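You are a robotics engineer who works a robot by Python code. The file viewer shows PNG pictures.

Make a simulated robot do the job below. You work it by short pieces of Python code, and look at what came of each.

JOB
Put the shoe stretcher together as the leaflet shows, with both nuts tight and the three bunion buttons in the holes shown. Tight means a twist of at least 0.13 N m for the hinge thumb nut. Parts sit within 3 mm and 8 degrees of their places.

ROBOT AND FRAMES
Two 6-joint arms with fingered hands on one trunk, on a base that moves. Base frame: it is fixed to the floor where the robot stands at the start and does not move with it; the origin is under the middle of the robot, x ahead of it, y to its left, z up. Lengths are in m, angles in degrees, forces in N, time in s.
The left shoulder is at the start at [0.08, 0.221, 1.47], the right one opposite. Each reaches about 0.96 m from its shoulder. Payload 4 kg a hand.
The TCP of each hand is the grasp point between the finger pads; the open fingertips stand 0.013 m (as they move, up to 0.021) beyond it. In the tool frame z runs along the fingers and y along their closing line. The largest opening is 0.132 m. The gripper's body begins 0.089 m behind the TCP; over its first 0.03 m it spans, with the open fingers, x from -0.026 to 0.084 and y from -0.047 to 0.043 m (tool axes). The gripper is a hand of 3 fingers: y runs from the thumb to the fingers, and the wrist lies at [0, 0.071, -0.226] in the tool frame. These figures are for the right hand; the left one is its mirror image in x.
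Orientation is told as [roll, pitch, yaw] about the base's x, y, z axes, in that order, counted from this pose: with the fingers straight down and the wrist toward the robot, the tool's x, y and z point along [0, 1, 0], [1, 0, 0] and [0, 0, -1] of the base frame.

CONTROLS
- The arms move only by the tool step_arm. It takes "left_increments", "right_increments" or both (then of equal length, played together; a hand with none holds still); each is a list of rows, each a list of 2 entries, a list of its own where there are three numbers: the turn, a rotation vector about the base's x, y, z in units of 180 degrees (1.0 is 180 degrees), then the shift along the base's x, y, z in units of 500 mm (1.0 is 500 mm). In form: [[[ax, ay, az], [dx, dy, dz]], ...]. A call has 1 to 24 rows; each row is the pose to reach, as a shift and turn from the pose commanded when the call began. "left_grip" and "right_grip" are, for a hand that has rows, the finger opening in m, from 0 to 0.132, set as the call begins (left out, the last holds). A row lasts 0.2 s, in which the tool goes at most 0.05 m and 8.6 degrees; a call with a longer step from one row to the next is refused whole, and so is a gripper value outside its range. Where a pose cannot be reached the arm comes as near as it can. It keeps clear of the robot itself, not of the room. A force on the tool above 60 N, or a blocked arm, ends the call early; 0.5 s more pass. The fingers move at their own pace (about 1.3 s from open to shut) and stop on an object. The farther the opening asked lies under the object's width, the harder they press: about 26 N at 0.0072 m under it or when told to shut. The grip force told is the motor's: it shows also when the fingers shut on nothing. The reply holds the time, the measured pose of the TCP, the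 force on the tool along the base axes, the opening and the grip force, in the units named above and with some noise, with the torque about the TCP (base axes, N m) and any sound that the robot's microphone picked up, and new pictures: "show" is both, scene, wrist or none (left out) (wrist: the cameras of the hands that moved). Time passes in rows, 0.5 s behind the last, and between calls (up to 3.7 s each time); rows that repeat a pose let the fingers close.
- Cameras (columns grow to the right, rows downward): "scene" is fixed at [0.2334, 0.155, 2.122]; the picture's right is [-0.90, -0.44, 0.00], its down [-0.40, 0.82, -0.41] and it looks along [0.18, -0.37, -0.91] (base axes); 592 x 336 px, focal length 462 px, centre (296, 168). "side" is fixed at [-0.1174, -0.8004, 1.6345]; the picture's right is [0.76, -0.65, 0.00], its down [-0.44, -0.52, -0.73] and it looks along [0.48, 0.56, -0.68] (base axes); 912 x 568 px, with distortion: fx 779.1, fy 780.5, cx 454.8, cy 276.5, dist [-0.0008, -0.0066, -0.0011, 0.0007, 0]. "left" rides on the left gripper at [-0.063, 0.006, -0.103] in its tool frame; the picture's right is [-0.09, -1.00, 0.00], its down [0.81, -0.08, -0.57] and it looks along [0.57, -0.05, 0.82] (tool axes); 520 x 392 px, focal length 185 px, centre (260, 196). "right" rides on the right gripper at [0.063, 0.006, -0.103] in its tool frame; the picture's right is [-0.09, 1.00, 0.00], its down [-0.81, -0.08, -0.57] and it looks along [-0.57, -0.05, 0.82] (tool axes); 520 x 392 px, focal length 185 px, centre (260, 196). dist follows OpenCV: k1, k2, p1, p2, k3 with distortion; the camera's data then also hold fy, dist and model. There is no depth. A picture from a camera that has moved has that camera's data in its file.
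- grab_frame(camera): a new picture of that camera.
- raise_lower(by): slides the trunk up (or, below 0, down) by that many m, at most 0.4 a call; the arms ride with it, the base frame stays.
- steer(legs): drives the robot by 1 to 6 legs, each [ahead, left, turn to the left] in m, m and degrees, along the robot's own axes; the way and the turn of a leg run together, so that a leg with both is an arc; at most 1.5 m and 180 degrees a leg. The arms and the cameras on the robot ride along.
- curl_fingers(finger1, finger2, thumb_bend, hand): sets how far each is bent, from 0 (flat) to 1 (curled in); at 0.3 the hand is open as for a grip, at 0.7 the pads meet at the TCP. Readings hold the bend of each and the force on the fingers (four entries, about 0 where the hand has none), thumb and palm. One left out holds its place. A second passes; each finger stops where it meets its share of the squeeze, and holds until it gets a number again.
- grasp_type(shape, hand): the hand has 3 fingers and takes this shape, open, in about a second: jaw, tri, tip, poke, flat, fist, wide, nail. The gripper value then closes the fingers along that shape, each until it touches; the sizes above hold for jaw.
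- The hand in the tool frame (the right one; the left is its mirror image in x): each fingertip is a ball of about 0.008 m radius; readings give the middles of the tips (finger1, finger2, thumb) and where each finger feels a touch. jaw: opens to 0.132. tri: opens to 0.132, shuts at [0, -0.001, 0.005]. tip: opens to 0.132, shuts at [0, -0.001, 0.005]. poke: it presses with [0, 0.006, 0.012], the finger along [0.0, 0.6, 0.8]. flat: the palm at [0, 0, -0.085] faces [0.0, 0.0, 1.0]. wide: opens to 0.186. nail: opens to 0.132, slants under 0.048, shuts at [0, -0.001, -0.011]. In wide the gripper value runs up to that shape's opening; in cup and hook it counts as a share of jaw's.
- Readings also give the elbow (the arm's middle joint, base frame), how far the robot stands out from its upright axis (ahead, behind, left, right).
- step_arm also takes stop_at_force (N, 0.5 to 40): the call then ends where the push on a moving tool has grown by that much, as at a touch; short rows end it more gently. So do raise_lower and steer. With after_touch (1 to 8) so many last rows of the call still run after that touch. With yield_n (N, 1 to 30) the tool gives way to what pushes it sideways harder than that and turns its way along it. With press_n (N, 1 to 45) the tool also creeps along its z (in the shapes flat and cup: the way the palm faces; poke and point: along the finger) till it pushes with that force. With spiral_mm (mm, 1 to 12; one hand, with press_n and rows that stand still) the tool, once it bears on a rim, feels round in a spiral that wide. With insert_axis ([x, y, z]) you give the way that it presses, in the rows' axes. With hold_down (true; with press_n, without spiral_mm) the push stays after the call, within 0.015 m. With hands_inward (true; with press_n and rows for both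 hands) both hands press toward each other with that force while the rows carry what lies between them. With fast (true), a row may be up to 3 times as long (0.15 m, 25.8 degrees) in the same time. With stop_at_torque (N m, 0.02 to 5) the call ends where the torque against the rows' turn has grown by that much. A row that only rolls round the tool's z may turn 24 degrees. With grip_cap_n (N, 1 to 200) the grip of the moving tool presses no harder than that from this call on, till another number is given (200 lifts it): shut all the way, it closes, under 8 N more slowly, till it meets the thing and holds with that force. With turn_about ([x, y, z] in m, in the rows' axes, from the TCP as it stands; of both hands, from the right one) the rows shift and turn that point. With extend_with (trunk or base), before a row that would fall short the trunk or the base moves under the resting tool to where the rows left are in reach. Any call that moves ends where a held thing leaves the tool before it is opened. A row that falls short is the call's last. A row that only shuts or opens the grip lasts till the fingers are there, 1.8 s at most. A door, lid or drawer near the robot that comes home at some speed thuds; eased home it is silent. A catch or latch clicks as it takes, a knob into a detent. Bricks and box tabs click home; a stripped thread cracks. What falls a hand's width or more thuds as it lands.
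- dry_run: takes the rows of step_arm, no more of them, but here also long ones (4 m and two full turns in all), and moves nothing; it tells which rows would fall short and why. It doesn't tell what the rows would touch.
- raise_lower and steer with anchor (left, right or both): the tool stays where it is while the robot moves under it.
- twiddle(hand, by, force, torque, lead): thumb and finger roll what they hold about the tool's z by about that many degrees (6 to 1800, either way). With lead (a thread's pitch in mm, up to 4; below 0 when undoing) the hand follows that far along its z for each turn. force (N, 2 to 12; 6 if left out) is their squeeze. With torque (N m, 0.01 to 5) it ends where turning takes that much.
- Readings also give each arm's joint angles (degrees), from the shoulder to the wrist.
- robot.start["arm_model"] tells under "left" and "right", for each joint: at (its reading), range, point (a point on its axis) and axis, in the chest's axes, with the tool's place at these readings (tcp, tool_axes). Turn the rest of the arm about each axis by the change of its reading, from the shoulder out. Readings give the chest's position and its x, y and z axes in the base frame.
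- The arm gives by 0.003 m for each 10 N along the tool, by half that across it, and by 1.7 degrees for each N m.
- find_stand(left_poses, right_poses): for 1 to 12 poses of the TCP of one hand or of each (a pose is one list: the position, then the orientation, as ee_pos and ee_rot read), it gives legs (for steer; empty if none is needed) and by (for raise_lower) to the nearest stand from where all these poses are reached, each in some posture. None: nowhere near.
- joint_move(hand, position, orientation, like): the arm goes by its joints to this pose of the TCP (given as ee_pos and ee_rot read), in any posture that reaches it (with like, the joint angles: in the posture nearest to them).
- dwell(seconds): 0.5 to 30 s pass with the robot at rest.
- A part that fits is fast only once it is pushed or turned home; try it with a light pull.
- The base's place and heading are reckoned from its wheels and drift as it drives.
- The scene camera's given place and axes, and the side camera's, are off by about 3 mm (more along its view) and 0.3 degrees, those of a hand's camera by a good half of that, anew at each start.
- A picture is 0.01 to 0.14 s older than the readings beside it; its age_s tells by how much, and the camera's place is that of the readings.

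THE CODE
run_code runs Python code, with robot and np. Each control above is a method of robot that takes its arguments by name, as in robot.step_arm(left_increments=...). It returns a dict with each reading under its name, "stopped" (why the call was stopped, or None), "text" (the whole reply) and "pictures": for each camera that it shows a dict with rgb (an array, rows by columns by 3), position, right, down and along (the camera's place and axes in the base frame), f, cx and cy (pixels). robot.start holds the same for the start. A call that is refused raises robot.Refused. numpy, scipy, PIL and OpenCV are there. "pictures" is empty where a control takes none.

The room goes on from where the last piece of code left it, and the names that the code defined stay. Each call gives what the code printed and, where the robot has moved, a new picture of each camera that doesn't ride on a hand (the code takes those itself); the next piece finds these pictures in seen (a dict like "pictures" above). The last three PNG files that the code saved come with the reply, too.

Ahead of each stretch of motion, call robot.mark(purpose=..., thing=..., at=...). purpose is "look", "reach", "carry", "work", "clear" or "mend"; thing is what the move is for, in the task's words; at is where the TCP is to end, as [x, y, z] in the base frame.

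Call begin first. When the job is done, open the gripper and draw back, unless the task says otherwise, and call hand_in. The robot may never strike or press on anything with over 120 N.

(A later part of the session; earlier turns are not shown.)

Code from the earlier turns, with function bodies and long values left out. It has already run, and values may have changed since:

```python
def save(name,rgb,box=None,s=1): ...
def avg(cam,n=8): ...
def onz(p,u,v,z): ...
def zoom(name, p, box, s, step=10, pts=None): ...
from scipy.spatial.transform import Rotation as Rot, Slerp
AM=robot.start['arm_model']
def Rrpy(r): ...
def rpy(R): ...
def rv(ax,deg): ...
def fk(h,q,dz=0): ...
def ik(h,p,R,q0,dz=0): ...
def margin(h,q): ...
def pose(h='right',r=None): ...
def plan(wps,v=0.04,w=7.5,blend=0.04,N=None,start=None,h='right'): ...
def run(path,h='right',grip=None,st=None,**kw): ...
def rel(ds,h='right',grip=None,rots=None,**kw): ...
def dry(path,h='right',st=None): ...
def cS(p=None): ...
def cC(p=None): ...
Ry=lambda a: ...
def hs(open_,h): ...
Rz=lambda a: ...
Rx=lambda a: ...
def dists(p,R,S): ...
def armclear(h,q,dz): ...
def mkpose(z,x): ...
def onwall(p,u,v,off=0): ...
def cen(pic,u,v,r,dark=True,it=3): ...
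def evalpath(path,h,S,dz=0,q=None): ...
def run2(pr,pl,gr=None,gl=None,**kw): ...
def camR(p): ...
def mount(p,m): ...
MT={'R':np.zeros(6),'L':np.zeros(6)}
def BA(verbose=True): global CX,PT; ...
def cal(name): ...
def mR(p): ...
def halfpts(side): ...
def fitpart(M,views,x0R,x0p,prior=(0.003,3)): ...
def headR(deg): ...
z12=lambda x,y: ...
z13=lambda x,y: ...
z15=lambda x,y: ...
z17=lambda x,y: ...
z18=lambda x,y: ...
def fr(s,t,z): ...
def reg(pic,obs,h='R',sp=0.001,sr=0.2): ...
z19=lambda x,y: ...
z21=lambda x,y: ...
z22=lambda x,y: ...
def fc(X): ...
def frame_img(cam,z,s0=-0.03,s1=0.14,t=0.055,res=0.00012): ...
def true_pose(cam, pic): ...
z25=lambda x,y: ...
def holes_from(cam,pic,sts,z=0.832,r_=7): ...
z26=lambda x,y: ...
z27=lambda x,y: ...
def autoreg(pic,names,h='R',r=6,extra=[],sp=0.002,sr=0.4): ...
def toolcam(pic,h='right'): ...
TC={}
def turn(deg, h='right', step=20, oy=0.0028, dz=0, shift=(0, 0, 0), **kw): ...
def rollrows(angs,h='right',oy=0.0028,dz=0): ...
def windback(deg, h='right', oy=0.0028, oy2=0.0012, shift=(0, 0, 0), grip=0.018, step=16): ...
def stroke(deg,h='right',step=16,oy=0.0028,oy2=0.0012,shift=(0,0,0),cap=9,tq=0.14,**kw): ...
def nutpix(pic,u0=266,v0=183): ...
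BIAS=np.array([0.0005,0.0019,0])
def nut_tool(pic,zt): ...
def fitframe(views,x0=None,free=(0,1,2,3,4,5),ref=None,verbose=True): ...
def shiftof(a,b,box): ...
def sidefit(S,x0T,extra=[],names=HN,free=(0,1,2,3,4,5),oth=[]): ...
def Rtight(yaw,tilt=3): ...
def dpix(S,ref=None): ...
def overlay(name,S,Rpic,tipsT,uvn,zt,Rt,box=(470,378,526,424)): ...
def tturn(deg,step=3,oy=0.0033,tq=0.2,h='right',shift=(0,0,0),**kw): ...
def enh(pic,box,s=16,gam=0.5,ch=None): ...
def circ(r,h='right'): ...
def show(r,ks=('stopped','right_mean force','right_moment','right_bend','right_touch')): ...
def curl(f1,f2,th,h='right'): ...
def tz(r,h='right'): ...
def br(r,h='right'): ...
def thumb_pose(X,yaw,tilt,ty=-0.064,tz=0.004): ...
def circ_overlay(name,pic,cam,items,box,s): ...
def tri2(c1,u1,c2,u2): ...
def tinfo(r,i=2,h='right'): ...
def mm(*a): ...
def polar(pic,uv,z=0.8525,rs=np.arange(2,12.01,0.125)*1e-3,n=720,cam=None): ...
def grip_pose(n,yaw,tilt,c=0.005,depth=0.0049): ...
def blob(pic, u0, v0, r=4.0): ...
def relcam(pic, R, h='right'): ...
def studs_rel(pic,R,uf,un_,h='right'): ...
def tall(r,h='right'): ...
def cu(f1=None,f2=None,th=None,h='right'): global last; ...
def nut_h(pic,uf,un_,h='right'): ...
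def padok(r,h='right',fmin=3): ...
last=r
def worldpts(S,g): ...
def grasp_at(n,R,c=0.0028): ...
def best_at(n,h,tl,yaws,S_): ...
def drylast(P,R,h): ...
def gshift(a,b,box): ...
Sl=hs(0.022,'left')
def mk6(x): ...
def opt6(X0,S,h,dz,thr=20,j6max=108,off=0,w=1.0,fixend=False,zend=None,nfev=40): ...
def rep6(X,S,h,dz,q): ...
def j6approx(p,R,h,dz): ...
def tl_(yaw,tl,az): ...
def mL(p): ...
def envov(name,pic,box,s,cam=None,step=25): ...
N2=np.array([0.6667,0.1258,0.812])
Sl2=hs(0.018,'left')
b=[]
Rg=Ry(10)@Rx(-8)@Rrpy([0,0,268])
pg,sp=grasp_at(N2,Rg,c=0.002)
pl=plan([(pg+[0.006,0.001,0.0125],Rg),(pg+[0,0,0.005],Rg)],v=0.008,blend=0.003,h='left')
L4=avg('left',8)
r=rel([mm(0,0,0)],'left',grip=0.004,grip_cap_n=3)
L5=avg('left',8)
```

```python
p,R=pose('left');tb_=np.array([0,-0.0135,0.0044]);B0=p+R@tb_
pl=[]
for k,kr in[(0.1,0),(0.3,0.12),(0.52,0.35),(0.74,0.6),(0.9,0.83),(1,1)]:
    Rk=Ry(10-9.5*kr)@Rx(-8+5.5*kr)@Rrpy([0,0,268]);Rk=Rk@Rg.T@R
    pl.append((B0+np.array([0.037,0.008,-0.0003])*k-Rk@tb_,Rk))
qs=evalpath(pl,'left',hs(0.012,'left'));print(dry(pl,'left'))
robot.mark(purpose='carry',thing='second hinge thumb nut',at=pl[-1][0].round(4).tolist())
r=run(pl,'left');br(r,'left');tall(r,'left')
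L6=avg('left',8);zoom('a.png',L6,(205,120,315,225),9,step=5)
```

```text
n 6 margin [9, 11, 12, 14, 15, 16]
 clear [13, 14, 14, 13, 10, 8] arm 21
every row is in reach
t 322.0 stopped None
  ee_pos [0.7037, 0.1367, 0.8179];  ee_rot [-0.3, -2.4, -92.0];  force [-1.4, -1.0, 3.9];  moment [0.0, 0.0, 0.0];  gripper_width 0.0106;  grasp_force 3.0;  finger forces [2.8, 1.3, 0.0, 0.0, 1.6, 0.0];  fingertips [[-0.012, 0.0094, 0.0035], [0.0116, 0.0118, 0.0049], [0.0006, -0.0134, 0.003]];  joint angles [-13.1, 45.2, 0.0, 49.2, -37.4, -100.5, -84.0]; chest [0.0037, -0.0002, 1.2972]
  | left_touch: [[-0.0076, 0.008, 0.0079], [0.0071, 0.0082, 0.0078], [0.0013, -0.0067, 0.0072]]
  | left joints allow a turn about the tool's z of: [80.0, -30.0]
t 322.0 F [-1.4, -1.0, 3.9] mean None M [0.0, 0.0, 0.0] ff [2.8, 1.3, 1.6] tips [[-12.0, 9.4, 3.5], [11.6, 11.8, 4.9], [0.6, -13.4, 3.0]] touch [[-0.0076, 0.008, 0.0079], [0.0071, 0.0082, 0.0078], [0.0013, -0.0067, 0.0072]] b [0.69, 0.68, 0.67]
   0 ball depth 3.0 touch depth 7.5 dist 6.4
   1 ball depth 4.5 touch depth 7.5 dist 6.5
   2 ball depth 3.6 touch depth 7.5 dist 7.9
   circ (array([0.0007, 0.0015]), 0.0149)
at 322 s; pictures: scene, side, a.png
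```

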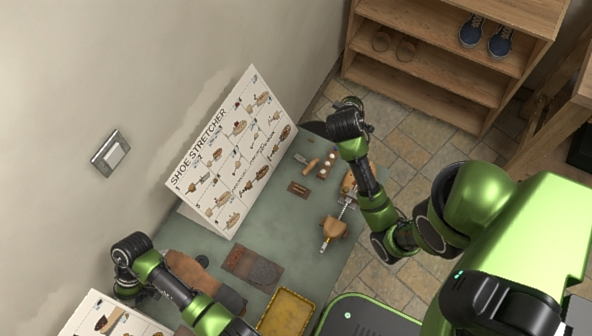

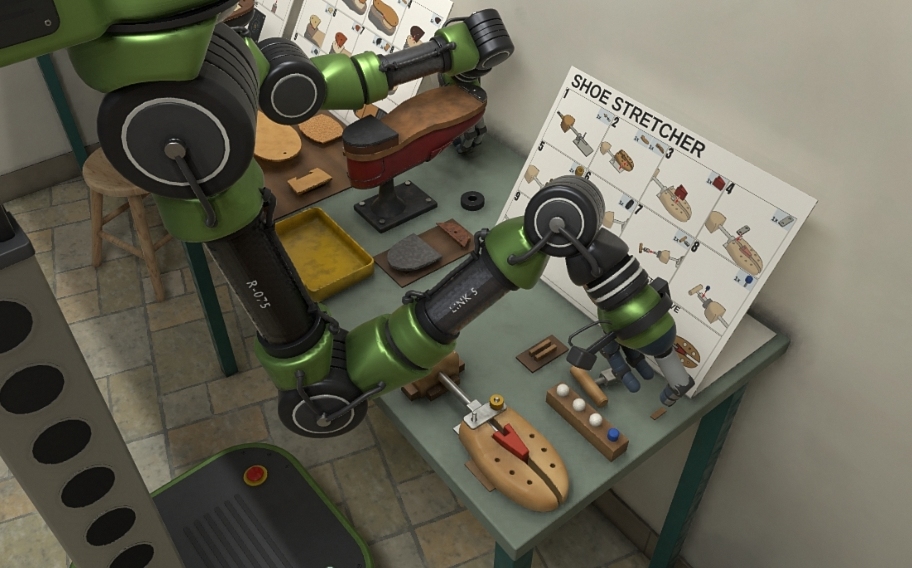

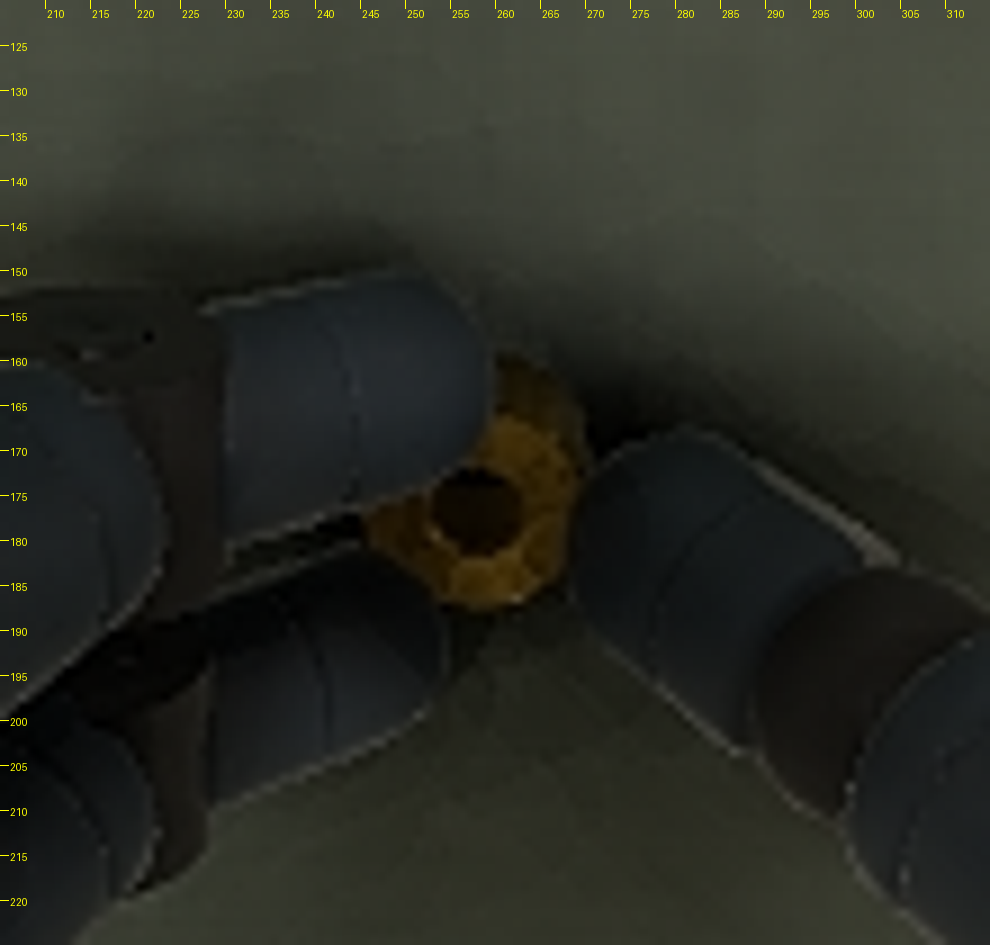

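```python
print((dists(*pose('left'),hs(0.018,'left'))*1e3).round(0))
r=rel([mm(0,0,0),mm(0.5,-0.5,-1.5),mm(0.5,-0.5,-3),mm(0.5,-0.5,-4.5)],'left',grip=0.018,stop_at_force=2);br(r,'left');tall(r,'left')
L6=avg('left',8);zoom('a.png',L6,(205,120,315,225),9,step=5)
```

```text
[  8. 120.  31. 107. 139.  35.]
t 324.1 stopped stopped in row 4 (left hand): the force on the tool changed by as much as was asked; the commanded pose now lies on the row's line, as far along as the tool got
  ee_pos [0.7032, 0.1367, 0.815];  ee_rot [-0.3, -2.4, -92.0];  force [-0.2, 0.0, 0.8];  moment [0.01, 0.01, -0.02];  gripper_width 0.0174;  grasp_force 0.2;  finger forces [0.0, 0.0, 0.1, 0.1, 1.1, 0.1];  fingertips [[-0.0124, 0.0174, 0.0047], [0.0122, 0.0166, 0.0053], [-0.0008, -0.0169, 0.0035]];  joint angles [-13.2, 45.4, 0.0, 48.6, -37.4, -100.2, -83.7]; chest [0.0042, -0.0001, 1.2971]
  | left_touch: [-, -, [0.0041, -0.0189, 0.0153]]
  | left joints allow a turn about the tool's z of: [80.0, -30.0]
  | stopped in row 4 (left hand): the force on the tool changed by as much as was asked; the commanded pose now lies on the row's line, as far along as the tool got
t 324.1 F [-0.2, 0.0, 0.8] mean None M [0.01, 0.01, -0.02] ff [0.0, 0.0, 1.1] tips [[-12.4, 17.4, 4.7], [12.2, 16.6, 5.3], [-0.8, -16.9, 3.5]] touch [None, None, [0.0041, -0.0189, 0.0153]] b [0.65, 0.65, 0.65]
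   0 ball depth 3.9 
   1 ball depth 4.7 
   2 ball depth 4.2 touch depth 16.1 dist 12.9
   circ (array([-0.0006,  0.0023]), 0.0192)
at 324 s; pictures: scene, side, a.png
```

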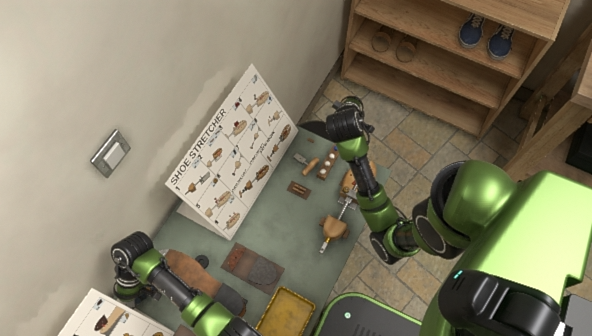

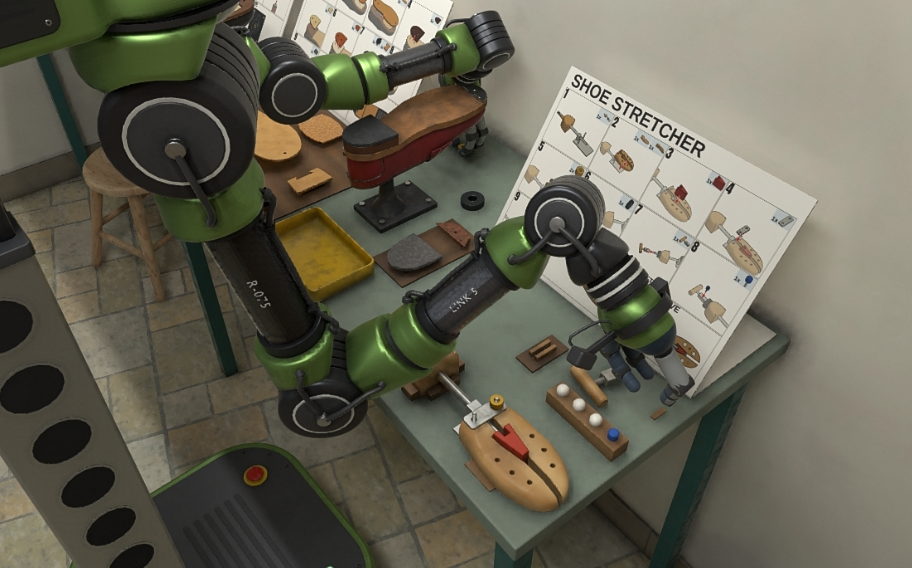

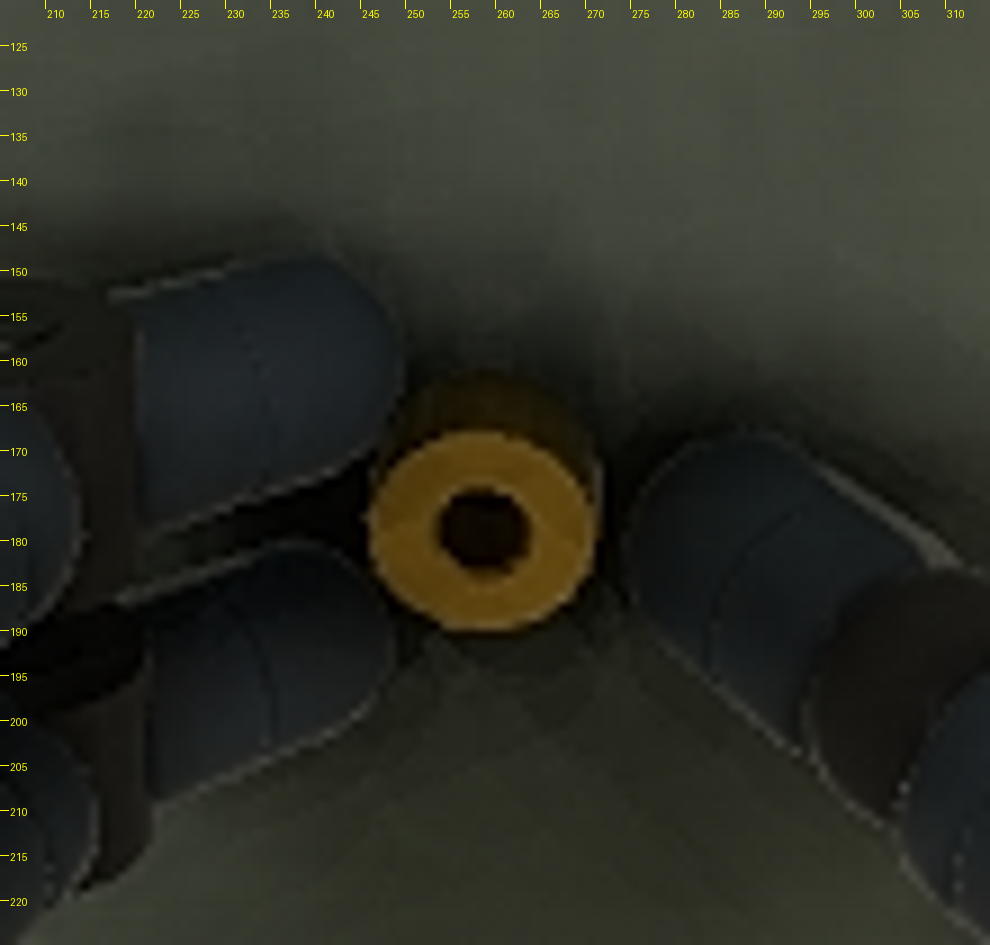

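```python
import inspect
L=avg('left',6); zoom('a.png',L,(190,120,330,240),6)
Sd=avg('side',4); save('b.png',Sd['rgb'])
Sc=avg('scene',4); save('c.png',Sc['rgb'],None,1.5)
br(last,'left'); print(last['left_ee_pos'],last['left_ee_rot'],last['left_joint angles'])
```

```text
t 324.1 F [-0.2, 0.0, 0.8] mean None M [0.01, 0.01, -0.02] ff [0.0, 0.0, 1.1] tips [[-12.4, 17.4, 4.7], [12.2, 16.6, 5.3], [-0.8, -16.9, 3.5]] touch [None, None, [0.0041, -0.0189, 0.0153]] b [0.65, 0.65, 0.65]
[0.7032, 0.1367, 0.815] [-0.3, -2.4, -92.0] [-13.2, 45.4, 0.0, 48.6, -37.4, -100.2, -83.7]
at 324 s; pictures: a.png, b.png, c.png
```

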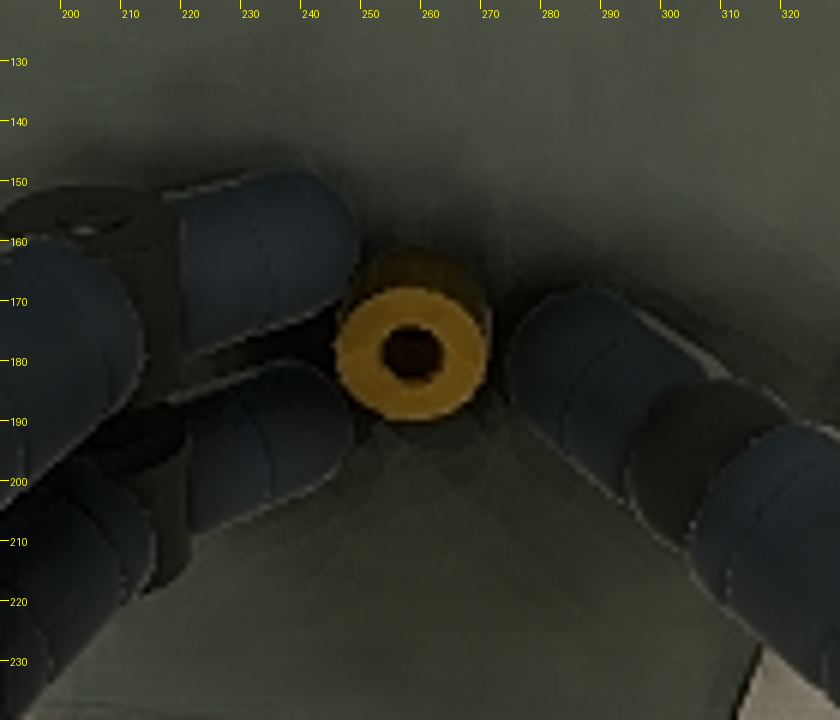

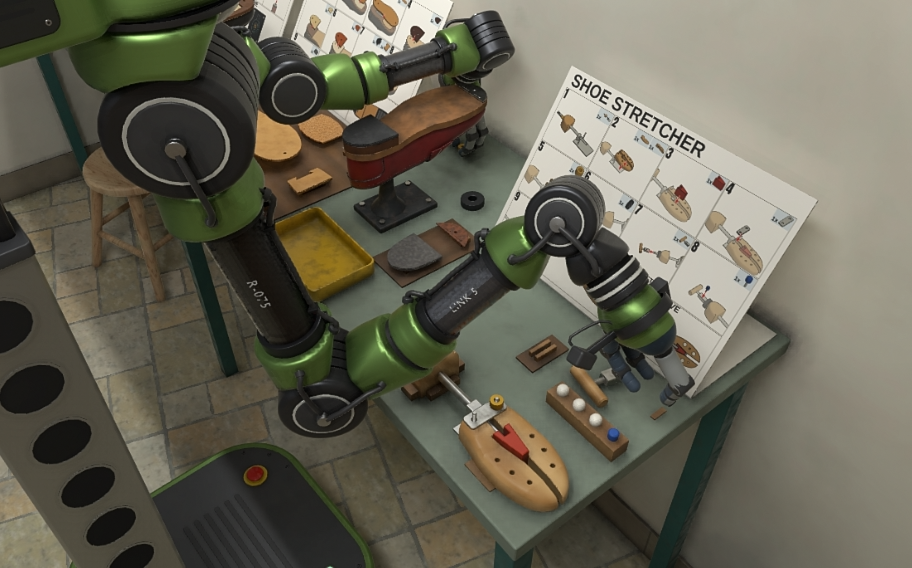

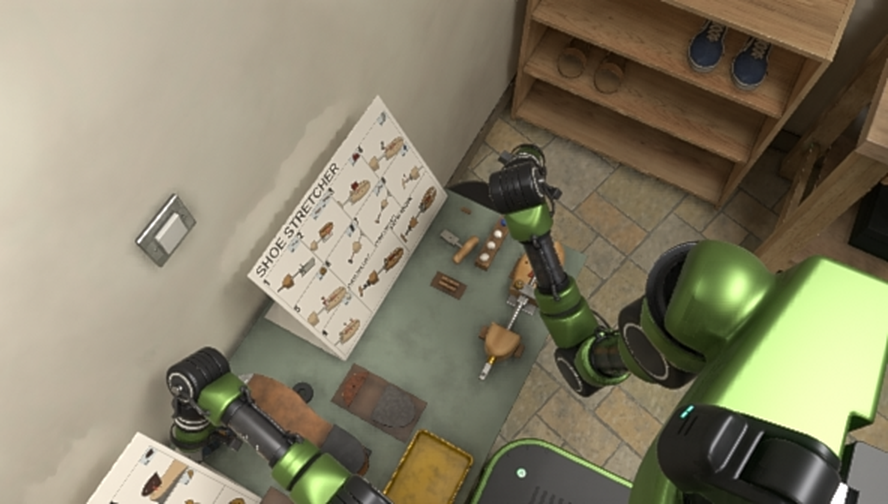

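```python
robot.mark(purpose='reach',thing='second hinge thumb nut',at=[0.703,0.136,0.815])
r=rel([[0,0,0]]*4,'left',grip=0.0,grip_cap_n=9,press_n=1.5)
br(r,'left');tall(r,'left');print(padok(r,'left',1))
L=avg('left',6); zoom('a.png',L,(190,120,330,240),6)
```

```text
t 325.4 stopped None
  ee_pos [0.7037, 0.136, 0.8147];  ee_rot [-0.3, -2.4, -92.0];  force [0.1, 0.4, 1.9];  moment [0.02, 0.02, 0.0];  gripper_width 0.0101;  grasp_force 6.6;  finger forces [2.4, 3.5, 0.0, 0.1, 7.0, 0.0];  fingertips [[-0.0123, 0.0128, 0.0044], [0.0127, 0.0128, 0.0049], [0.0002, -0.0117, 0.0033]];  joint angles [-13.1, 45.3, 0.0, 48.5, -37.3, -100.1, -83.6]; chest [0.0044, -0.0, 1.2972]
  | left_mean force: [0.03, -0.12, 0.76]
  | left_touch: [[-0.0058, 0.0087, 0.0047], [0.007, 0.0083, 0.0048], [0.0023, -0.0065, 0.006]]
  | right_mean force: [-0.27, -0.04, -0.08]
  | left joints allow a turn about the tool's z of: [80.0, -30.0]
t 325.4 F [0.1, 0.4, 1.9] mean [0.03, -0.12, 0.76] M [0.02, 0.02, 0.0] ff [2.4, 3.5, 7.0] tips [[-12.3, 12.8, 4.4], [12.7, 12.8, 4.9], [0.2, -11.7, 3.3]] touch [[-0.0058, 0.0087, 0.0047], [0.007, 0.0083, 0.0048], [0.0023, -0.0065, 0.006]] b [0.68, 0.67, 0.67]
   0 ball depth 3.8 touch depth 4.3 dist 7.7
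   1 ball depth 4.4 touch depth 4.5 dist 7.3
   2 ball depth 3.8 touch depth 6.3 dist 6.2
   circ (array([0.0002, 0.0037]), 0.0154)
True
at 325 s; pictures: scene, side, a.png
```

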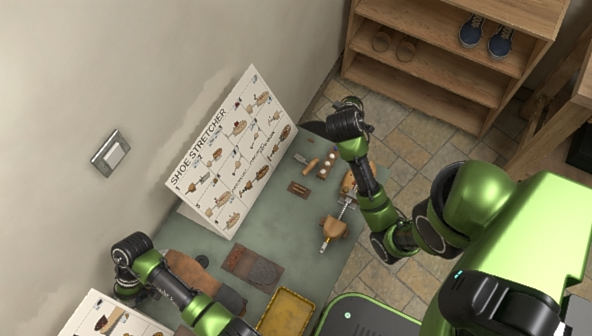

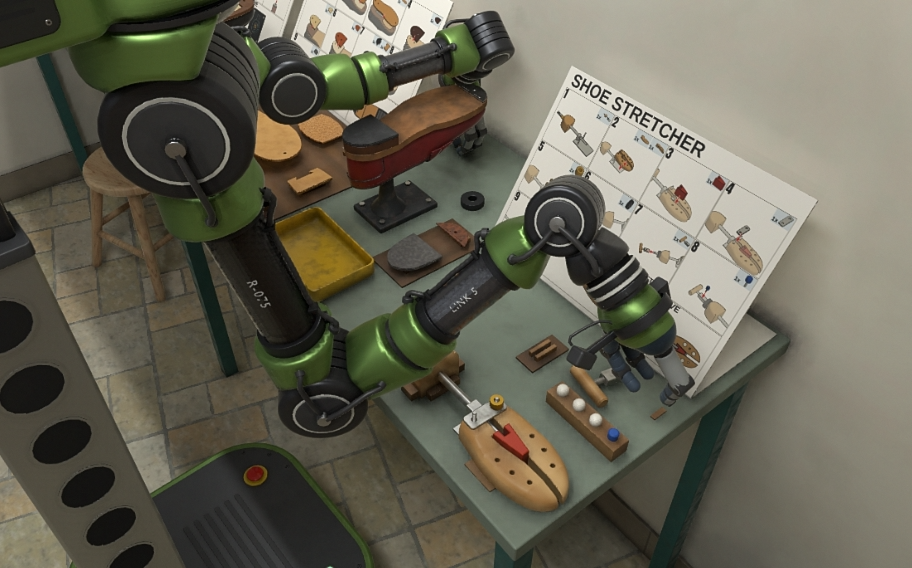

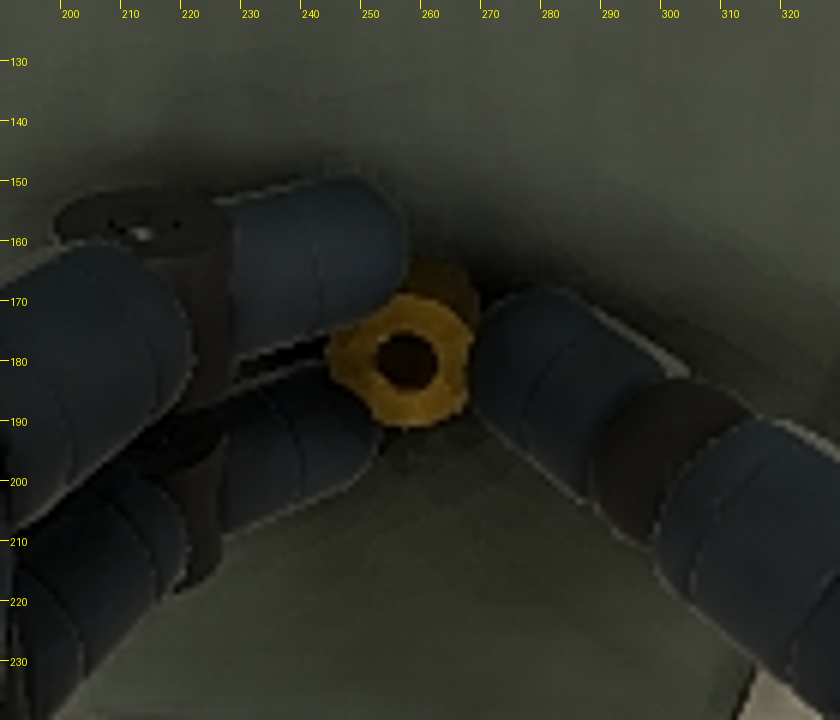

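```python
print(last['right_ee_pos'],last['right_ee_rot'],last['right_joint angles'],last['right_elbow'] if 'right_elbow' in last else [k for k in last.keys()])
for dz in (0,0.1,0.2,0.29):
  for yaw in (-150,-120,-92,-60,-30,0,40,80):
    q=np.array(last['left_joint angles'],float)
    p0,R0=pose('left')
    path=plan([(np.array([0.7,0.12,1.0]),R0),(np.array([0.285,-0.37,0.86]),Rrpy([0,0,yaw]))],N=12,start=(p0,R0),h='left')
    for p,R in path: q,e=ik('left',p,R,q,dz)
    _,_,P=fk('left',q,dz)
    print(dz,yaw,q.round(0),'m %.0f'%margin('left',q),'e %.4f'%e,'elbow',P[3].round(3),'wrist',P[5].round(3))
```

```text
[0.4213, -0.519, 0.9414] [-15.3, 11.1, 84.7] [32.2, 5.3, 0.0, 129.9, -36.8, -93.0, -129.2] [0.1432, -0.2611, 0.929]
0 -150 [ -77.   47.    0.   53.  -40. -108.  -83.] m 7 e 0.0000 elbow [ 0.147 -0.07   1.068] wrist [ 0.224 -0.405  1.086]
0 -120 [ -75.   56.    0.   35.  -31. -118.  -53.] m -3 e 0.0000 elbow [ 0.163 -0.1    1.118] wrist [ 0.25  -0.431  1.086]
0 -92 [ -73.   67.    0.   12.  -14. -117.  -21.] m -2 e 0.0017 elbow [ 0.185 -0.124  1.187] wrist [ 0.282 -0.438  1.086]
0 -60 [ -70.   67.    0.   12.    7. -118.   11.] m -3 e 0.0037 elbow [ 0.204 -0.117  1.188] wrist [ 0.318 -0.426  1.087]
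0 -30 [ -67.   59.    0.   29.   26. -119.   43.] m -4 e 0.0000 elbow [ 0.213 -0.092  1.135] wrist [ 0.346 -0.405  1.086]
0 0 [ -65.   49.    0.   48.   39. -111.   75.] m 4 e 0.0000 elbow [ 0.21  -0.058  1.081] wrist [ 0.356 -0.37   1.086]
0 40 [-65.  39.   0.  67.  39. -93. 111.] m 22 e 0.0000 elbow [ 0.193 -0.018  1.029] wrist [ 0.339 -0.325  1.086]
0 80 [-67.  32.   0.  79.  21. -76. 149.] m 23 e 0.0000 elbow [0.169 0.007 1.   ] wrist [ 0.297 -0.3    1.086]
0.1 -150 [-77.  51.   0.  28. -38. -92. -70.] m 23 e 0.0000 elbow [ 0.15  -0.086  1.19 ] wrist [ 0.224 -0.405  1.086]
0.1 -120 [-75.  59.   0.  12. -27. -98. -42.] m 10 e 0.0141 elbow [ 0.166 -0.11   1.238] wrist [ 0.245 -0.411  1.092]
0.1 -92 [ -73.   60.    0.   12.  -13. -104.  -19.] m 10 e 0.0248 elbow [ 0.18  -0.107  1.241] wrist [ 0.272 -0.406  1.098]
0.1 -60 [ -70.   60.    0.   12.    7. -106.   10.] m 9 e 0.0266 elbow [ 0.198 -0.101  1.241] wrist [ 0.307 -0.395  1.099]
0.1 -30 [ -67.   59.    0.   12.   23. -100.   35.] m 10 e 0.0181 elbow [ 0.213 -0.094  1.239] wrist [ 0.335 -0.381  1.094]
0.1 0 [-65.  59.   0.  12.  36. -90.  59.] m 10 e 0.0013 elbow [ 0.223 -0.087  1.235] wrist [ 0.355 -0.368  1.086]
0.1 40 [-65.  38.   0.  51.  39. -80. 101.] m 35 e 0.0000 elbow [ 0.192 -0.016  1.127] wrist [ 0.339 -0.325  1.086]
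0.1 80 [-67.  30.   0.  65.  23. -62. 143.] m 29 e 0.0000 elbow [0.165 0.017 1.092] wrist [ 0.297 -0.3    1.086]
0.2 -150 [-77.  51.   0.  12. -39. -74. -58.] m 10 e 0.0294 elbow [ 0.152 -0.085  1.289] wrist [ 0.218 -0.364  1.099]
0.2 -120 [-75.  52.   0.  12. -27. -85. -37.] m 10 e 0.0467 elbow [ 0.161 -0.086  1.294] wrist [ 0.236 -0.366  1.109]
0.2 -92 [-73.  52.   0.  12. -12. -91. -16.] m 10 e 0.0566 elbow [ 0.174 -0.085  1.298] wrist [ 0.26  -0.363  1.115]
0.2 -60 [-70.  52.   0.  12.   6. -92.   8.] m 10 e 0.0583 elbow [ 0.19  -0.08   1.298] wrist [ 0.291 -0.354  1.116]
0.2 -30 [-67.  52.   0.  12.  23. -87.  31.] m 10 e 0.0504 elbow [ 0.203 -0.073  1.296] wrist [ 0.316 -0.341  1.111]
0.2 0 [-65.  51.   0.  12.  36. -77.  52.] m 10 e 0.0349 elbow [ 0.211 -0.066  1.291] wrist [ 0.331 -0.327  1.102]
0.2 40 [-65.  50.   0.  12.  46. -58.  80.] m 10 e 0.0074 elbow [ 0.212 -0.06   1.284] wrist [ 0.334 -0.316  1.089]
0.2 80 [-67.  35.   0.  40.  30. -44. 131.] m 38 e 0.0000 elbow [ 0.174 -0.005  1.21 ] wrist [ 0.297 -0.3    1.086]
0.29 -150 [-76.  44.   0.  12. -41. -62. -51.] m 10 e 0.0695 elbow [ 0.149 -0.059  1.344] wrist [ 0.213 -0.314  1.122]
0.29 -120 [-75.  45.   0.  12. -27. -72. -33.] m 10 e 0.0849 elbow [ 0.157 -0.061  1.35 ] wrist [ 0.228 -0.319  1.133]
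0.29 -92 [-73.  46.   0.  12. -12. -78. -14.] m 10 e 0.0937 elbow [ 0.168 -0.061  1.353] wrist [ 0.248 -0.318  1.139]
0.29 -60 [-70.  46.   0.  12.   6. -79.   7.] m 10 e 0.0952 elbow [ 0.181 -0.057  1.354] wrist [ 0.274 -0.31   1.14 ]
0.29 -30 [-68.  45.   0.  12.  23. -75.  28.] m 10 e 0.0882 elbow [ 0.191 -0.05   1.351] wrist [ 0.294 -0.298  1.135]
0.29 0 [-66.  44.   0.  12.  38. -65.  46.] m 10 e 0.0743 elbow [ 0.198 -0.043  1.346] wrist [ 0.305 -0.284  1.125]
0.29 40 [-66.  43.   0.  12.  52. -47.  71.] m 10 e 0.0502 elbow [ 0.197 -0.036  1.338] wrist [ 0.303 -0.271  1.11 ]
0.29 80 [-68.  42.   0.  12.  54. -23. 102.] m 10 e 0.0294 elbow [ 0.184 -0.036  1.332] wrist [ 0.28  -0.27   1.099]
at 325 s; pictures: none, as the robot has not moved
```

```python
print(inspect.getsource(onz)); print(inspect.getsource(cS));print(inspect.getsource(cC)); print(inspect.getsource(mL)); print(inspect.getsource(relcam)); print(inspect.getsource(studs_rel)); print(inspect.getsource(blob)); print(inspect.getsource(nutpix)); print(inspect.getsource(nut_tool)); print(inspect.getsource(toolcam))
for px in [(345,78),(478,135)]:
    print(px,onz(Sc,px,0.0))
for z in (0.6,0.8,1.0): print(z,onz(Sc,(555,40),z),onz(Sc,(530,32),z))
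q=np.array(last['right_joint angles'],float)
for j1 in (32,50,65,80,95):
    q2=q.copy();q2[0]=j1;p,R,P=fk('right',q2,0);print(j1,p.round(3),rpy(R).round(0),'elbow',P[3].round(3),'wrist',P[5].round(3))
print(AM['right']['range'],AM['left']['range'])
```

```text
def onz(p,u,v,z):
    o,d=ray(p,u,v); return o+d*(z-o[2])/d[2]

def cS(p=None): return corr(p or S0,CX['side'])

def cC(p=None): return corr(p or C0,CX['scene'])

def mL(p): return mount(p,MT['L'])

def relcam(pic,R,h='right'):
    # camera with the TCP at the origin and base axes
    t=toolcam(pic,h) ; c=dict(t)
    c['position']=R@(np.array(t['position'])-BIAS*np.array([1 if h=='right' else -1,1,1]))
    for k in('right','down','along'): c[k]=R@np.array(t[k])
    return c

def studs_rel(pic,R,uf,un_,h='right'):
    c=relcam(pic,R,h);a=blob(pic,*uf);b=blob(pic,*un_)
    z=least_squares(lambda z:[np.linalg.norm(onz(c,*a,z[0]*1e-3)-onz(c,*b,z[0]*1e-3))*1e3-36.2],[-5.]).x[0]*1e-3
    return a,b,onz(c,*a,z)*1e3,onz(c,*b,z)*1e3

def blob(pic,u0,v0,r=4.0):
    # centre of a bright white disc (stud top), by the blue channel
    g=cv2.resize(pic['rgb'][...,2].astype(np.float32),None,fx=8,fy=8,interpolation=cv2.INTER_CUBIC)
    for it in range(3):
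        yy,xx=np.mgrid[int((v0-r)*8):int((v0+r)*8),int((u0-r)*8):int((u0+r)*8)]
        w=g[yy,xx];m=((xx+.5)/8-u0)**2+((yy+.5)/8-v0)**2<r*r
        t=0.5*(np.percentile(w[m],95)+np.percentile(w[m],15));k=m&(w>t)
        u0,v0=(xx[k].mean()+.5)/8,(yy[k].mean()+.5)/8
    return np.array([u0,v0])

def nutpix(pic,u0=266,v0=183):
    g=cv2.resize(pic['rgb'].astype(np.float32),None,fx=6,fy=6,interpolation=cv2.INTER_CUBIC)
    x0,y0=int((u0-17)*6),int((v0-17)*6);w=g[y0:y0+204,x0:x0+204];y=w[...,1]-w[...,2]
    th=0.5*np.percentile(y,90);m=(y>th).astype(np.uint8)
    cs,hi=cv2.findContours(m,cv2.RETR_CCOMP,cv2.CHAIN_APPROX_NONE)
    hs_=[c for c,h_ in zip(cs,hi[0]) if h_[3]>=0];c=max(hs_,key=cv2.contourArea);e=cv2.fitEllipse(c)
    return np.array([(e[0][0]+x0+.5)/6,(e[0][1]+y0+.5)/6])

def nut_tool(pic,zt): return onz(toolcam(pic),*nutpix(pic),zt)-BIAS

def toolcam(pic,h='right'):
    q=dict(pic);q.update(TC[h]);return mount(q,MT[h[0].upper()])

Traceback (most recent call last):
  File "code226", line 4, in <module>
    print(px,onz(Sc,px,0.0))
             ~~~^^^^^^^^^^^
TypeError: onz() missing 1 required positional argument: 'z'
at 325 s; pictures: none, as the robot has not moved
```

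```python
for px in [(345,78),(478,135)]:
    print(px,onz(Sc,*px,0.0))
for z in (0.6,0.8,1.0): print(z,onz(Sc,555,40,z),onz(Sc,530,32,z),onz(Sc,500,150,z))
q=np.array(last['right_joint angles'],float)
for j1 in (32,50,65,80,95):
    q2=q.copy();q2[0]=j1;p,R,P=fk('right',q2,0);print(j1,p.round(3),rpy(R).round(0),'elbow',P[3].round(3),'wrist',P[5].round(3))
print(AM['right']['range'],AM['left']['range'])
print(BIAS,TC,MT)
```

```text
(345, 78) [ 0.6502 -1.3216  0.    ]
(478, 135) [-0.1164 -1.2963  0.    ]
0.6 [-0.1743 -1.4589  0.6   ] [-0.0707 -1.4552  0.6   ] [-0.1087 -0.8605  0.6   ]
0.8 [-0.1207 -1.2468  0.8   ] [-0.0308 -1.2436  0.8   ] [-0.0637 -0.7271  0.8   ]
1.0 [-0.0672 -1.0347  1.    ] [ 0.0092 -1.032   1.    ] [-0.0188 -0.5936  1.    ]
32 [ 0.418 -0.517  0.943] [-15.  11.  85.] elbow [ 0.141 -0.259  0.927] wrist [ 0.368 -0.401  1.143]
50 [ 0.31  -0.607  0.943] [-15.  11.  67.] elbow [ 0.126 -0.276  0.927] wrist [ 0.298 -0.482  1.143]
65 [ 0.202 -0.654  0.943] [-15.  11.  52.] elbow [ 0.11  -0.286  0.927] wrist [ 0.223 -0.529  1.143]
80 [ 0.085 -0.67   0.943] [-15.  11.  37.] elbow [ 0.092 -0.292  0.927] wrist [ 0.139 -0.556  1.143]
95 [-0.031 -0.657  0.943] [-15.  11.  22.] elbow [ 0.073 -0.293  0.927] wrist [ 0.05  -0.56   1.143]
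[[-107.0, 107.0], [-66.0, 124.0], [0.0, 0.0], [2.0, 147.0], [-164.0, 164.0], [-115.0, 115.0], [-172.0, 172.0]] [[-107.0, 107.0], [-66.0, 124.0], [0.0, 0.0], [2.0, 147.0], [-164.0, 164.0], [-115.0, 115.0], [-172.0, 172.0]]
[0.0005 0.0019 0.    ] {'right': {'position': array([ 0.063,  0.006, -0.103]), 'right': array([-0.0929,  0.9957, -0.0007]), 'down': array([-0.8147, -0.0766, -0.5749]), 'along': array([-0.5724, -0.0528,  0.8183])}, 'left': {'position': array([-0.063,  0.006, -0.103]), 'right': array([-0.094 , -0.9956, -0.0025]), 'down': array([ 0.8153, -0.0755, -0.5742]), 'along': array([ 0.5714, -0.056 ,  0.8187])}} {'R': array([-0.    , -0.0002,  0.0013, -0.0011, -0.0009, -0.0013]), 'L': array([-0.,  0.,  0.,  0.,  0., -0.])}
at 325 s; pictures: none, as the robot has not moved
```

```python
p0,R0=pose('left'); RN0=R0.copy()
Sl2=hs(0.011,'left')
def Rn(yaw): return rv([0,0,1],yaw+92)@RN0
for tgt in ([0.722,0.132,0.86],[0.726,0.130,0.865],[0.73,0.128,0.87]):
    path=plan([(p0+[0.002,0,0.012],R0),(np.array(tgt),R0)],v=0.015,blend=0.01,h='left')
    qs=evalpath(path,'left',Sl2)
    print('  up',[(dists(np.array(tgt)+[0,0,d],R0,Sl2)*1e3).round(0).astype(int).tolist() for d in np.arange(0,0.2,0.03)],[round(armclear('left',qs[-1],d)) for d in (0,0.05,0.1,0.17)])
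```

```text
n 5 margin [15, 14, 14, 13, 13]
 clear [11, 11, 12, 12, 12] arm 26
  up [[12, 118, 30, 140, 99, 16], [21, 124, 19, 148, 79, 16], [20, 135, 10, 161, 64, 16], [25, 150, 6, 178, 55, 16], [37, 168, 6, 198, 53, 16], [49, 177, 0, 220, 53, 16], [69, 178, 9, 244, 53, 16]] [52, 69, 54, 53]
n 6 margin [15, 14, 14, 14, 13, 13]
 clear [10, 11, 11, 11, 12, 12] arm 25
  up [[13, 116, 32, 145, 93, 12], [23, 124, 21, 154, 73, 12], [23, 136, 12, 167, 59, 12], [30, 152, 8, 185, 50, 12], [41, 170, 8, 205, 50, 12], [53, 175, 2, 227, 50, 12], [74, 177, 13, 251, 50, 12]] [57, 63, 50, 50]
n 6 margin [15, 14, 14, 14, 14, 14]
 clear [11, 11, 11, 11, 10, 8] arm 26
  up [[15, 116, 34, 151, 87, 8], [26, 124, 23, 160, 68, 8], [26, 137, 14, 174, 54, 8], [34, 153, 10, 191, 47, 8], [44, 172, 11, 211, 46, 8], [58, 173, 5, 234, 46, 8], [79, 176, 18, 257, 46, 8]] [63, 58, 47, 47]
at 325 s; pictures: none, as the robot has not moved
```

```python
best=[]
for z in (0.87,0.89,0.91,0.93):
  b=[]
  for x in np.arange(0.716,0.736,0.002):
    for y in np.arange(0.105,0.135,0.003):
        m=min(dists(np.array([x,y,zz]),R0,Sl2).min() for zz in np.arange(z,1.08,0.02))
        b.append((m,x,y))
  m,x,y=max(b);print(z,round(m*1e3),round(x,3),round(y,3))
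  path=plan([(p0+[0.003,0,0.014],R0),(np.array([0.5*(x+p0[0])+0.006,0.5*(y+p0[1])+0.003,0.5*(z+p0[2])]),R0),(np.array([x,y,z]),R0)],v=0.02,blend=0.015,h='left')
  evalpath(path,'left',Sl2)
```

```text
0.87 10 0.728 0.123
n 5 margin [15, 15, 15, 14, 13]
 clear [11, 12, 10, 9, 10] arm 28
0.89 14 0.722 0.117
n 6 margin [15, 14, 13, 11, 10, 9]
 clear [11, 10, 7, 7, 10, 14] arm 28
0.91 15 0.722 0.114
n 7 margin [15, 14, 12, 11, 9, 8, 7]
 clear [11, 10, 8, 9, 16, 16, 15] arm 28
0.93 15 0.722 0.114
n 8 margin [15, 13, 12, 10, 8, 7, 5, 5]
 clear [11, 10, 9, 11, 16, 16, 16, 15] arm 28
at 325 s; pictures: none, as the robot has not moved
```

```python
wps=[(np.array([0.708,0.1365,0.828]),R0),(np.array([0.720,0.134,0.858]),R0),(np.array([0.723,0.124,0.882]),R0),(np.array([0.722,0.115,0.905]),R0)]
pathA=plan(wps,v=0.018,blend=0.012,h='left')
qs=evalpath(pathA,'left',Sl2)
print([round(dists(p,R,Sl2).min()*1e3) for p,R in plan(wps,N=24,blend=0.012,h='left')])
print([round(dists(np.array([0.722,0.115,z]),R0,Sl2).min()*1e3) for z in np.arange(0.905,1.08,0.01)])
DZ=0.15
st=(np.array([0.722,0.115,0.905+DZ]),R0)
hov=np.array([0.2845,-0.3705,0.895])-Rn(80)@[0.0002,0.0037,0]
wB=[(np.array([0.64,0.08,1.05]),Rn(-70)),(np.array([0.47,-0.08,1.01]),Rn(-10)),(np.array([0.31,-0.32,0.93]),Rn(65)),(hov,Rn(80))]
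pathB=plan(wB,N=24,start=st,h='left',blend=0.06,w=8)
qB=evalpath(pathB,'left',Sl2,DZ,qs[-1])
print([round(np.linalg.norm(b[0]-a[0]),3) for a,b in zip([st]+pathB,pathB)],[round(np.degrees(Rot.from_matrix(b[1]@a[1].T).magnitude()),1) for a,b in zip([st]+pathB,pathB)])
print(np.round(qB[::4]).astype(int), qB[-1].round())
```

```text
n 7 margin [15, 14, 13, 12, 10, 8, 8]
 clear [12, 13, 13, 12, 15, 15, 15] arm 28
[8, 11, 12, 12, 12, 13, 13, 13, 13, 13, 12, 12, 12, 12, 12, 12, 13, 14, 15, 15, 15, 15, 15, 15]
[15, 15, 15, 15, 15, 15, 15, 15, 15, 15, 15, 15, 15, 15, 15, 15, 15, 15]
n 24 margin [3, -4, -11, -18, -23, -28, -32, -34, -35, -34, -30, -26, -20, -13, -7, 1, 8, 15, 23, 30, 38, 38, 32, 29]
 clear [25, 44, 54, 57, 52, 47, 43, 50, 65, 84, 103, 124, 146, 161, 160, 164, 171, 184, 200, 220, 240, 255, 259, 260] arm 39
[np.float64(0.016), np.float64(0.031), np.float64(0.03), np.float64(0.03), np.float64(0.03), np.float64(0.03), np.float64(0.03), np.float64(0.03), np.float64(0.03), np.float64(0.03), np.float64(0.03), np.float64(0.03), np.float64(0.03), np.float64(0.031), np.float64(0.031), np.float64(0.031), np.float64(0.031), np.float64(0.031), np.float64(0.031), np.float64(0.031), np.float64(0.032), np.float64(0.033), np.float64(0.024), np.float64(0.012)] [np.float64(3.8), np.float64(7.6), np.float64(7.6), np.float64(7.6), np.float64(7.6), np.float64(7.6), np.float64(7.6), np.float64(7.6), np.float64(7.6), np.float64(7.6), np.float64(7.6), np.float64(7.6), np.float64(7.6), np.float64(7.6), np.float64(7.6), np.float64(7.6), np.float64(7.6), np.float64(7.6), np.float64(7.6), np.float64(7.6), np.float64(7.6), np.float64(7.6), np.float64(5.1), np.float64(2.5)]
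[[ -15   50    0   53  -39 -112  -85]
 [ -22   40    0   71  -32 -138  -55]
 [ -30   33    0   79    4 -150    5]
 [ -39   28    0   83   36 -135   63]
 [ -50   26    0   82   39 -107   96]
 [ -62   27    0   73   30  -77  126]] [-68.  32.   0.  59.  22. -60. 143.]
at 325 s; pictures: none, as the robot has not moved
```

```python
DZ=0.17
st=(np.array([0.722,0.115,0.905+DZ]),R0)
def Rl(yaw,tl,az): return rv([-np.sin(np.radians(az)),np.cos(np.radians(az)),0],-tl)@Rn(yaw)
wB=[(np.array([0.66,0.07,1.035]),Rl(-74,14,-12)),(np.array([0.57,-0.01,0.995]),Rl(-45,22,-25)),(np.array([0.46,-0.13,0.95]),Rl(0,17,-42)),(np.array([0.32,-0.31,0.915]),Rl(62,3,-65)),(hov,Rn(80))]
pathB=plan(wB,N=24,start=st,h='left',blend=0.05,w=8)
qB=evalpath(pathB,'left',Sl2,DZ,qs[-1])
print(max([round(np.linalg.norm(b[0]-a[0]),3) for a,b in zip([st]+pathB,pathB)]),max([round(np.degrees(Rot.from_matrix(b[1]@a[1].T).magnitude()),1) for a,b in zip([st]+pathB,pathB)]))
print(np.round(qB[::3]).astype(int), qB[-1].round())
q,e=ik('left',hov-[0,0,0.04],Rn(80),qB[-1],DZ);print(q.round(),e)
```

```text
n 24 margin [5, 2, -1, -5, -8, -10, -12, -13, -13, -12, -10, -7, -2, 2, 8, 13, 19, 25, 31, 37, 44, 41, 35, 31]
 clear [32, 62, 49, 36, 25, 14, 16, 38, 57, 81, 105, 114, 123, 124, 130, 139, 151, 166, 185, 206, 228, 249, 257, 260] arm 44
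0.033 8.0
[[ -15   49    0   56  -38 -110  -84]
 [ -21   33    0   78  -32 -120  -57]
 [ -27   24    0   88  -14 -127  -23]
 [ -33   21    0   88    8 -127   13]
 [ -39   19    0   87   27 -117   47]
 [ -47   20    0   83   34 -102   77]
 [ -56   22    0   77   35  -84  103]
 [ -65   29    0   64   27  -64  131]] [-68.  33.   0.  55.  22. -57. 141.]
[-68.  35.   0.  45.  25. -49. 137.] 3.775742150075336e-16
at 325 s; pictures: none, as the robot has not moved
```

```python
for DZ,T in ((0.17,(26,40,30,6)),(0.19,(24,36,26,5)),(0.19,(28,40,30,6))):
    st=(np.array([0.722,0.115,0.905+DZ]),R0)
    wB=[(np.array([0.68,0.06,1.045]),Rl(-80,T[0],-14)),(np.array([0.58,-0.03,1.0]),Rl(-52,T[1],-27)),(np.array([0.46,-0.15,0.94]),Rl(-3,T[2],-44)),(np.array([0.325,-0.31,0.91]),Rl(58,T[3],-65)),(hov,Rn(80))]
    pathB=plan(wB,N=26,start=st,h='left',blend=0.05,w=8)
    qB=evalpath(pathB,'left',Sl2,DZ,qs[-1])
    print(max([round(np.linalg.norm(b[0]-a[0]),3) for a,b in zip([st]+pathB,pathB)]),max([round(np.degrees(Rot.from_matrix(b[1]@a[1].T).magnitude()),1) for a,b in zip([st]+pathB,pathB)]))
    q,e=ik('left',hov-[0,0,0.04],Rn(80),qB[-1],DZ);print(q.round(),e)
```

```text
n 26 margin [7, 6, 7, 7, 6, 5, 5, 4, 3, 2, 1, 3, 5, 8, 11, 14, 18, 22, 26, 31, 36, 41, 45, 42, 35, 31]
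 clear [31, 57, 63, 51, 39, 27, 21, 27, 45, 66, 88, 94, 103, 119, 123, 129, 137, 148, 161, 176, 193, 211, 232, 249, 257, 260] arm 47
0.034 8.2
[-68.  35.   0.  45.  25. -49. 137.] 5.748232988347843e-16
n 26 margin [7, 7, 8, 8, 6, 5, 5, 4, 2, 1, 1, 2, 5, 8, 11, 15, 19, 23, 28, 33, 38, 44, 45, 42, 36, 33]
 clear [31, 57, 68, 51, 37, 25, 23, 32, 49, 70, 93, 101, 109, 120, 123, 129, 138, 149, 161, 177, 195, 213, 233, 249, 257, 260] arm 50
0.035 8.0
[-68.  37.   0.  37.  27. -44. 134.] 2.815820962207316e-16
n 26 margin [7, 7, 9, 10, 10, 9, 8, 8, 6, 5, 5, 6, 8, 10, 14, 17, 21, 25, 29, 34, 39, 44, 45, 42, 37, 33]
 clear [31, 56, 71, 55, 41, 28, 21, 26, 43, 64, 87, 94, 102, 118, 123, 128, 137, 147, 160, 176, 193, 211, 232, 249, 257, 260] arm 51
0.035 8.2
[-68.  37.   0.  37.  27. -44. 134.] 4.497072796439594e-16
at 325 s; pictures: none, as the robot has not moved
```

```python
robot.mark(purpose='carry',thing='second hinge thumb nut',at=[0.285,-0.37,0.895])
r=run(pathA,'left')
br(r,'left');print(padok(r,'left',1))
L=avg('left',4); save('a.png',L['rgb'],None,2)
p,R=pose('left');print([round(dists(p+[0,0,z],R,Sl2).min()*1e3) for z in np.arange(0,0.2,0.02)])
```

```text
t 327.2 stopped None
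  ee_pos [0.721, 0.1144, 0.9048];  ee_rot [-0.3, -2.4, -92.0];  force [0.6, -0.1, 0.6];  moment [0.05, 0.0, 0.02];  gripper_width 0.0094;  grasp_force 7.6;  finger forces [3.3, 4.0, 0.0, 0.1, 6.6, 0.0];  fingertips [[-0.0122, 0.0116, 0.0054], [0.0127, 0.0128, 0.0049], [0.0002, -0.0117, 0.0033]];  joint angles [-14.6, 51.8, 0.0, 51.5, -38.7, -108.4, -88.4]; chest [0.0045, -0.0001, 1.2971]
  | left_touch: [[-0.0056, 0.008, 0.0051], [0.0075, 0.0093, 0.0051], [0.0007, -0.0053, 0.0035]]
  | left joints allow a turn about the tool's z of: [90.0, -20.0]
t 327.2 F [0.6, -0.1, 0.6] mean None M [0.05, 0.0, 0.02] ff [3.3, 4.0, 6.6] tips [[-12.2, 11.6, 5.4], [12.7, 12.8, 4.9], [0.2, -11.7, 3.3]] touch [[-0.0056, 0.008, 0.0051], [0.0075, 0.0093, 0.0051], [0.0007, -0.0053, 0.0035]] b [0.68, 0.67, 0.67]
True
[15, 15, 16, 16, 16, 16, 16, 16, 16, 16]
at 327 s; pictures: scene, side, a.png
```

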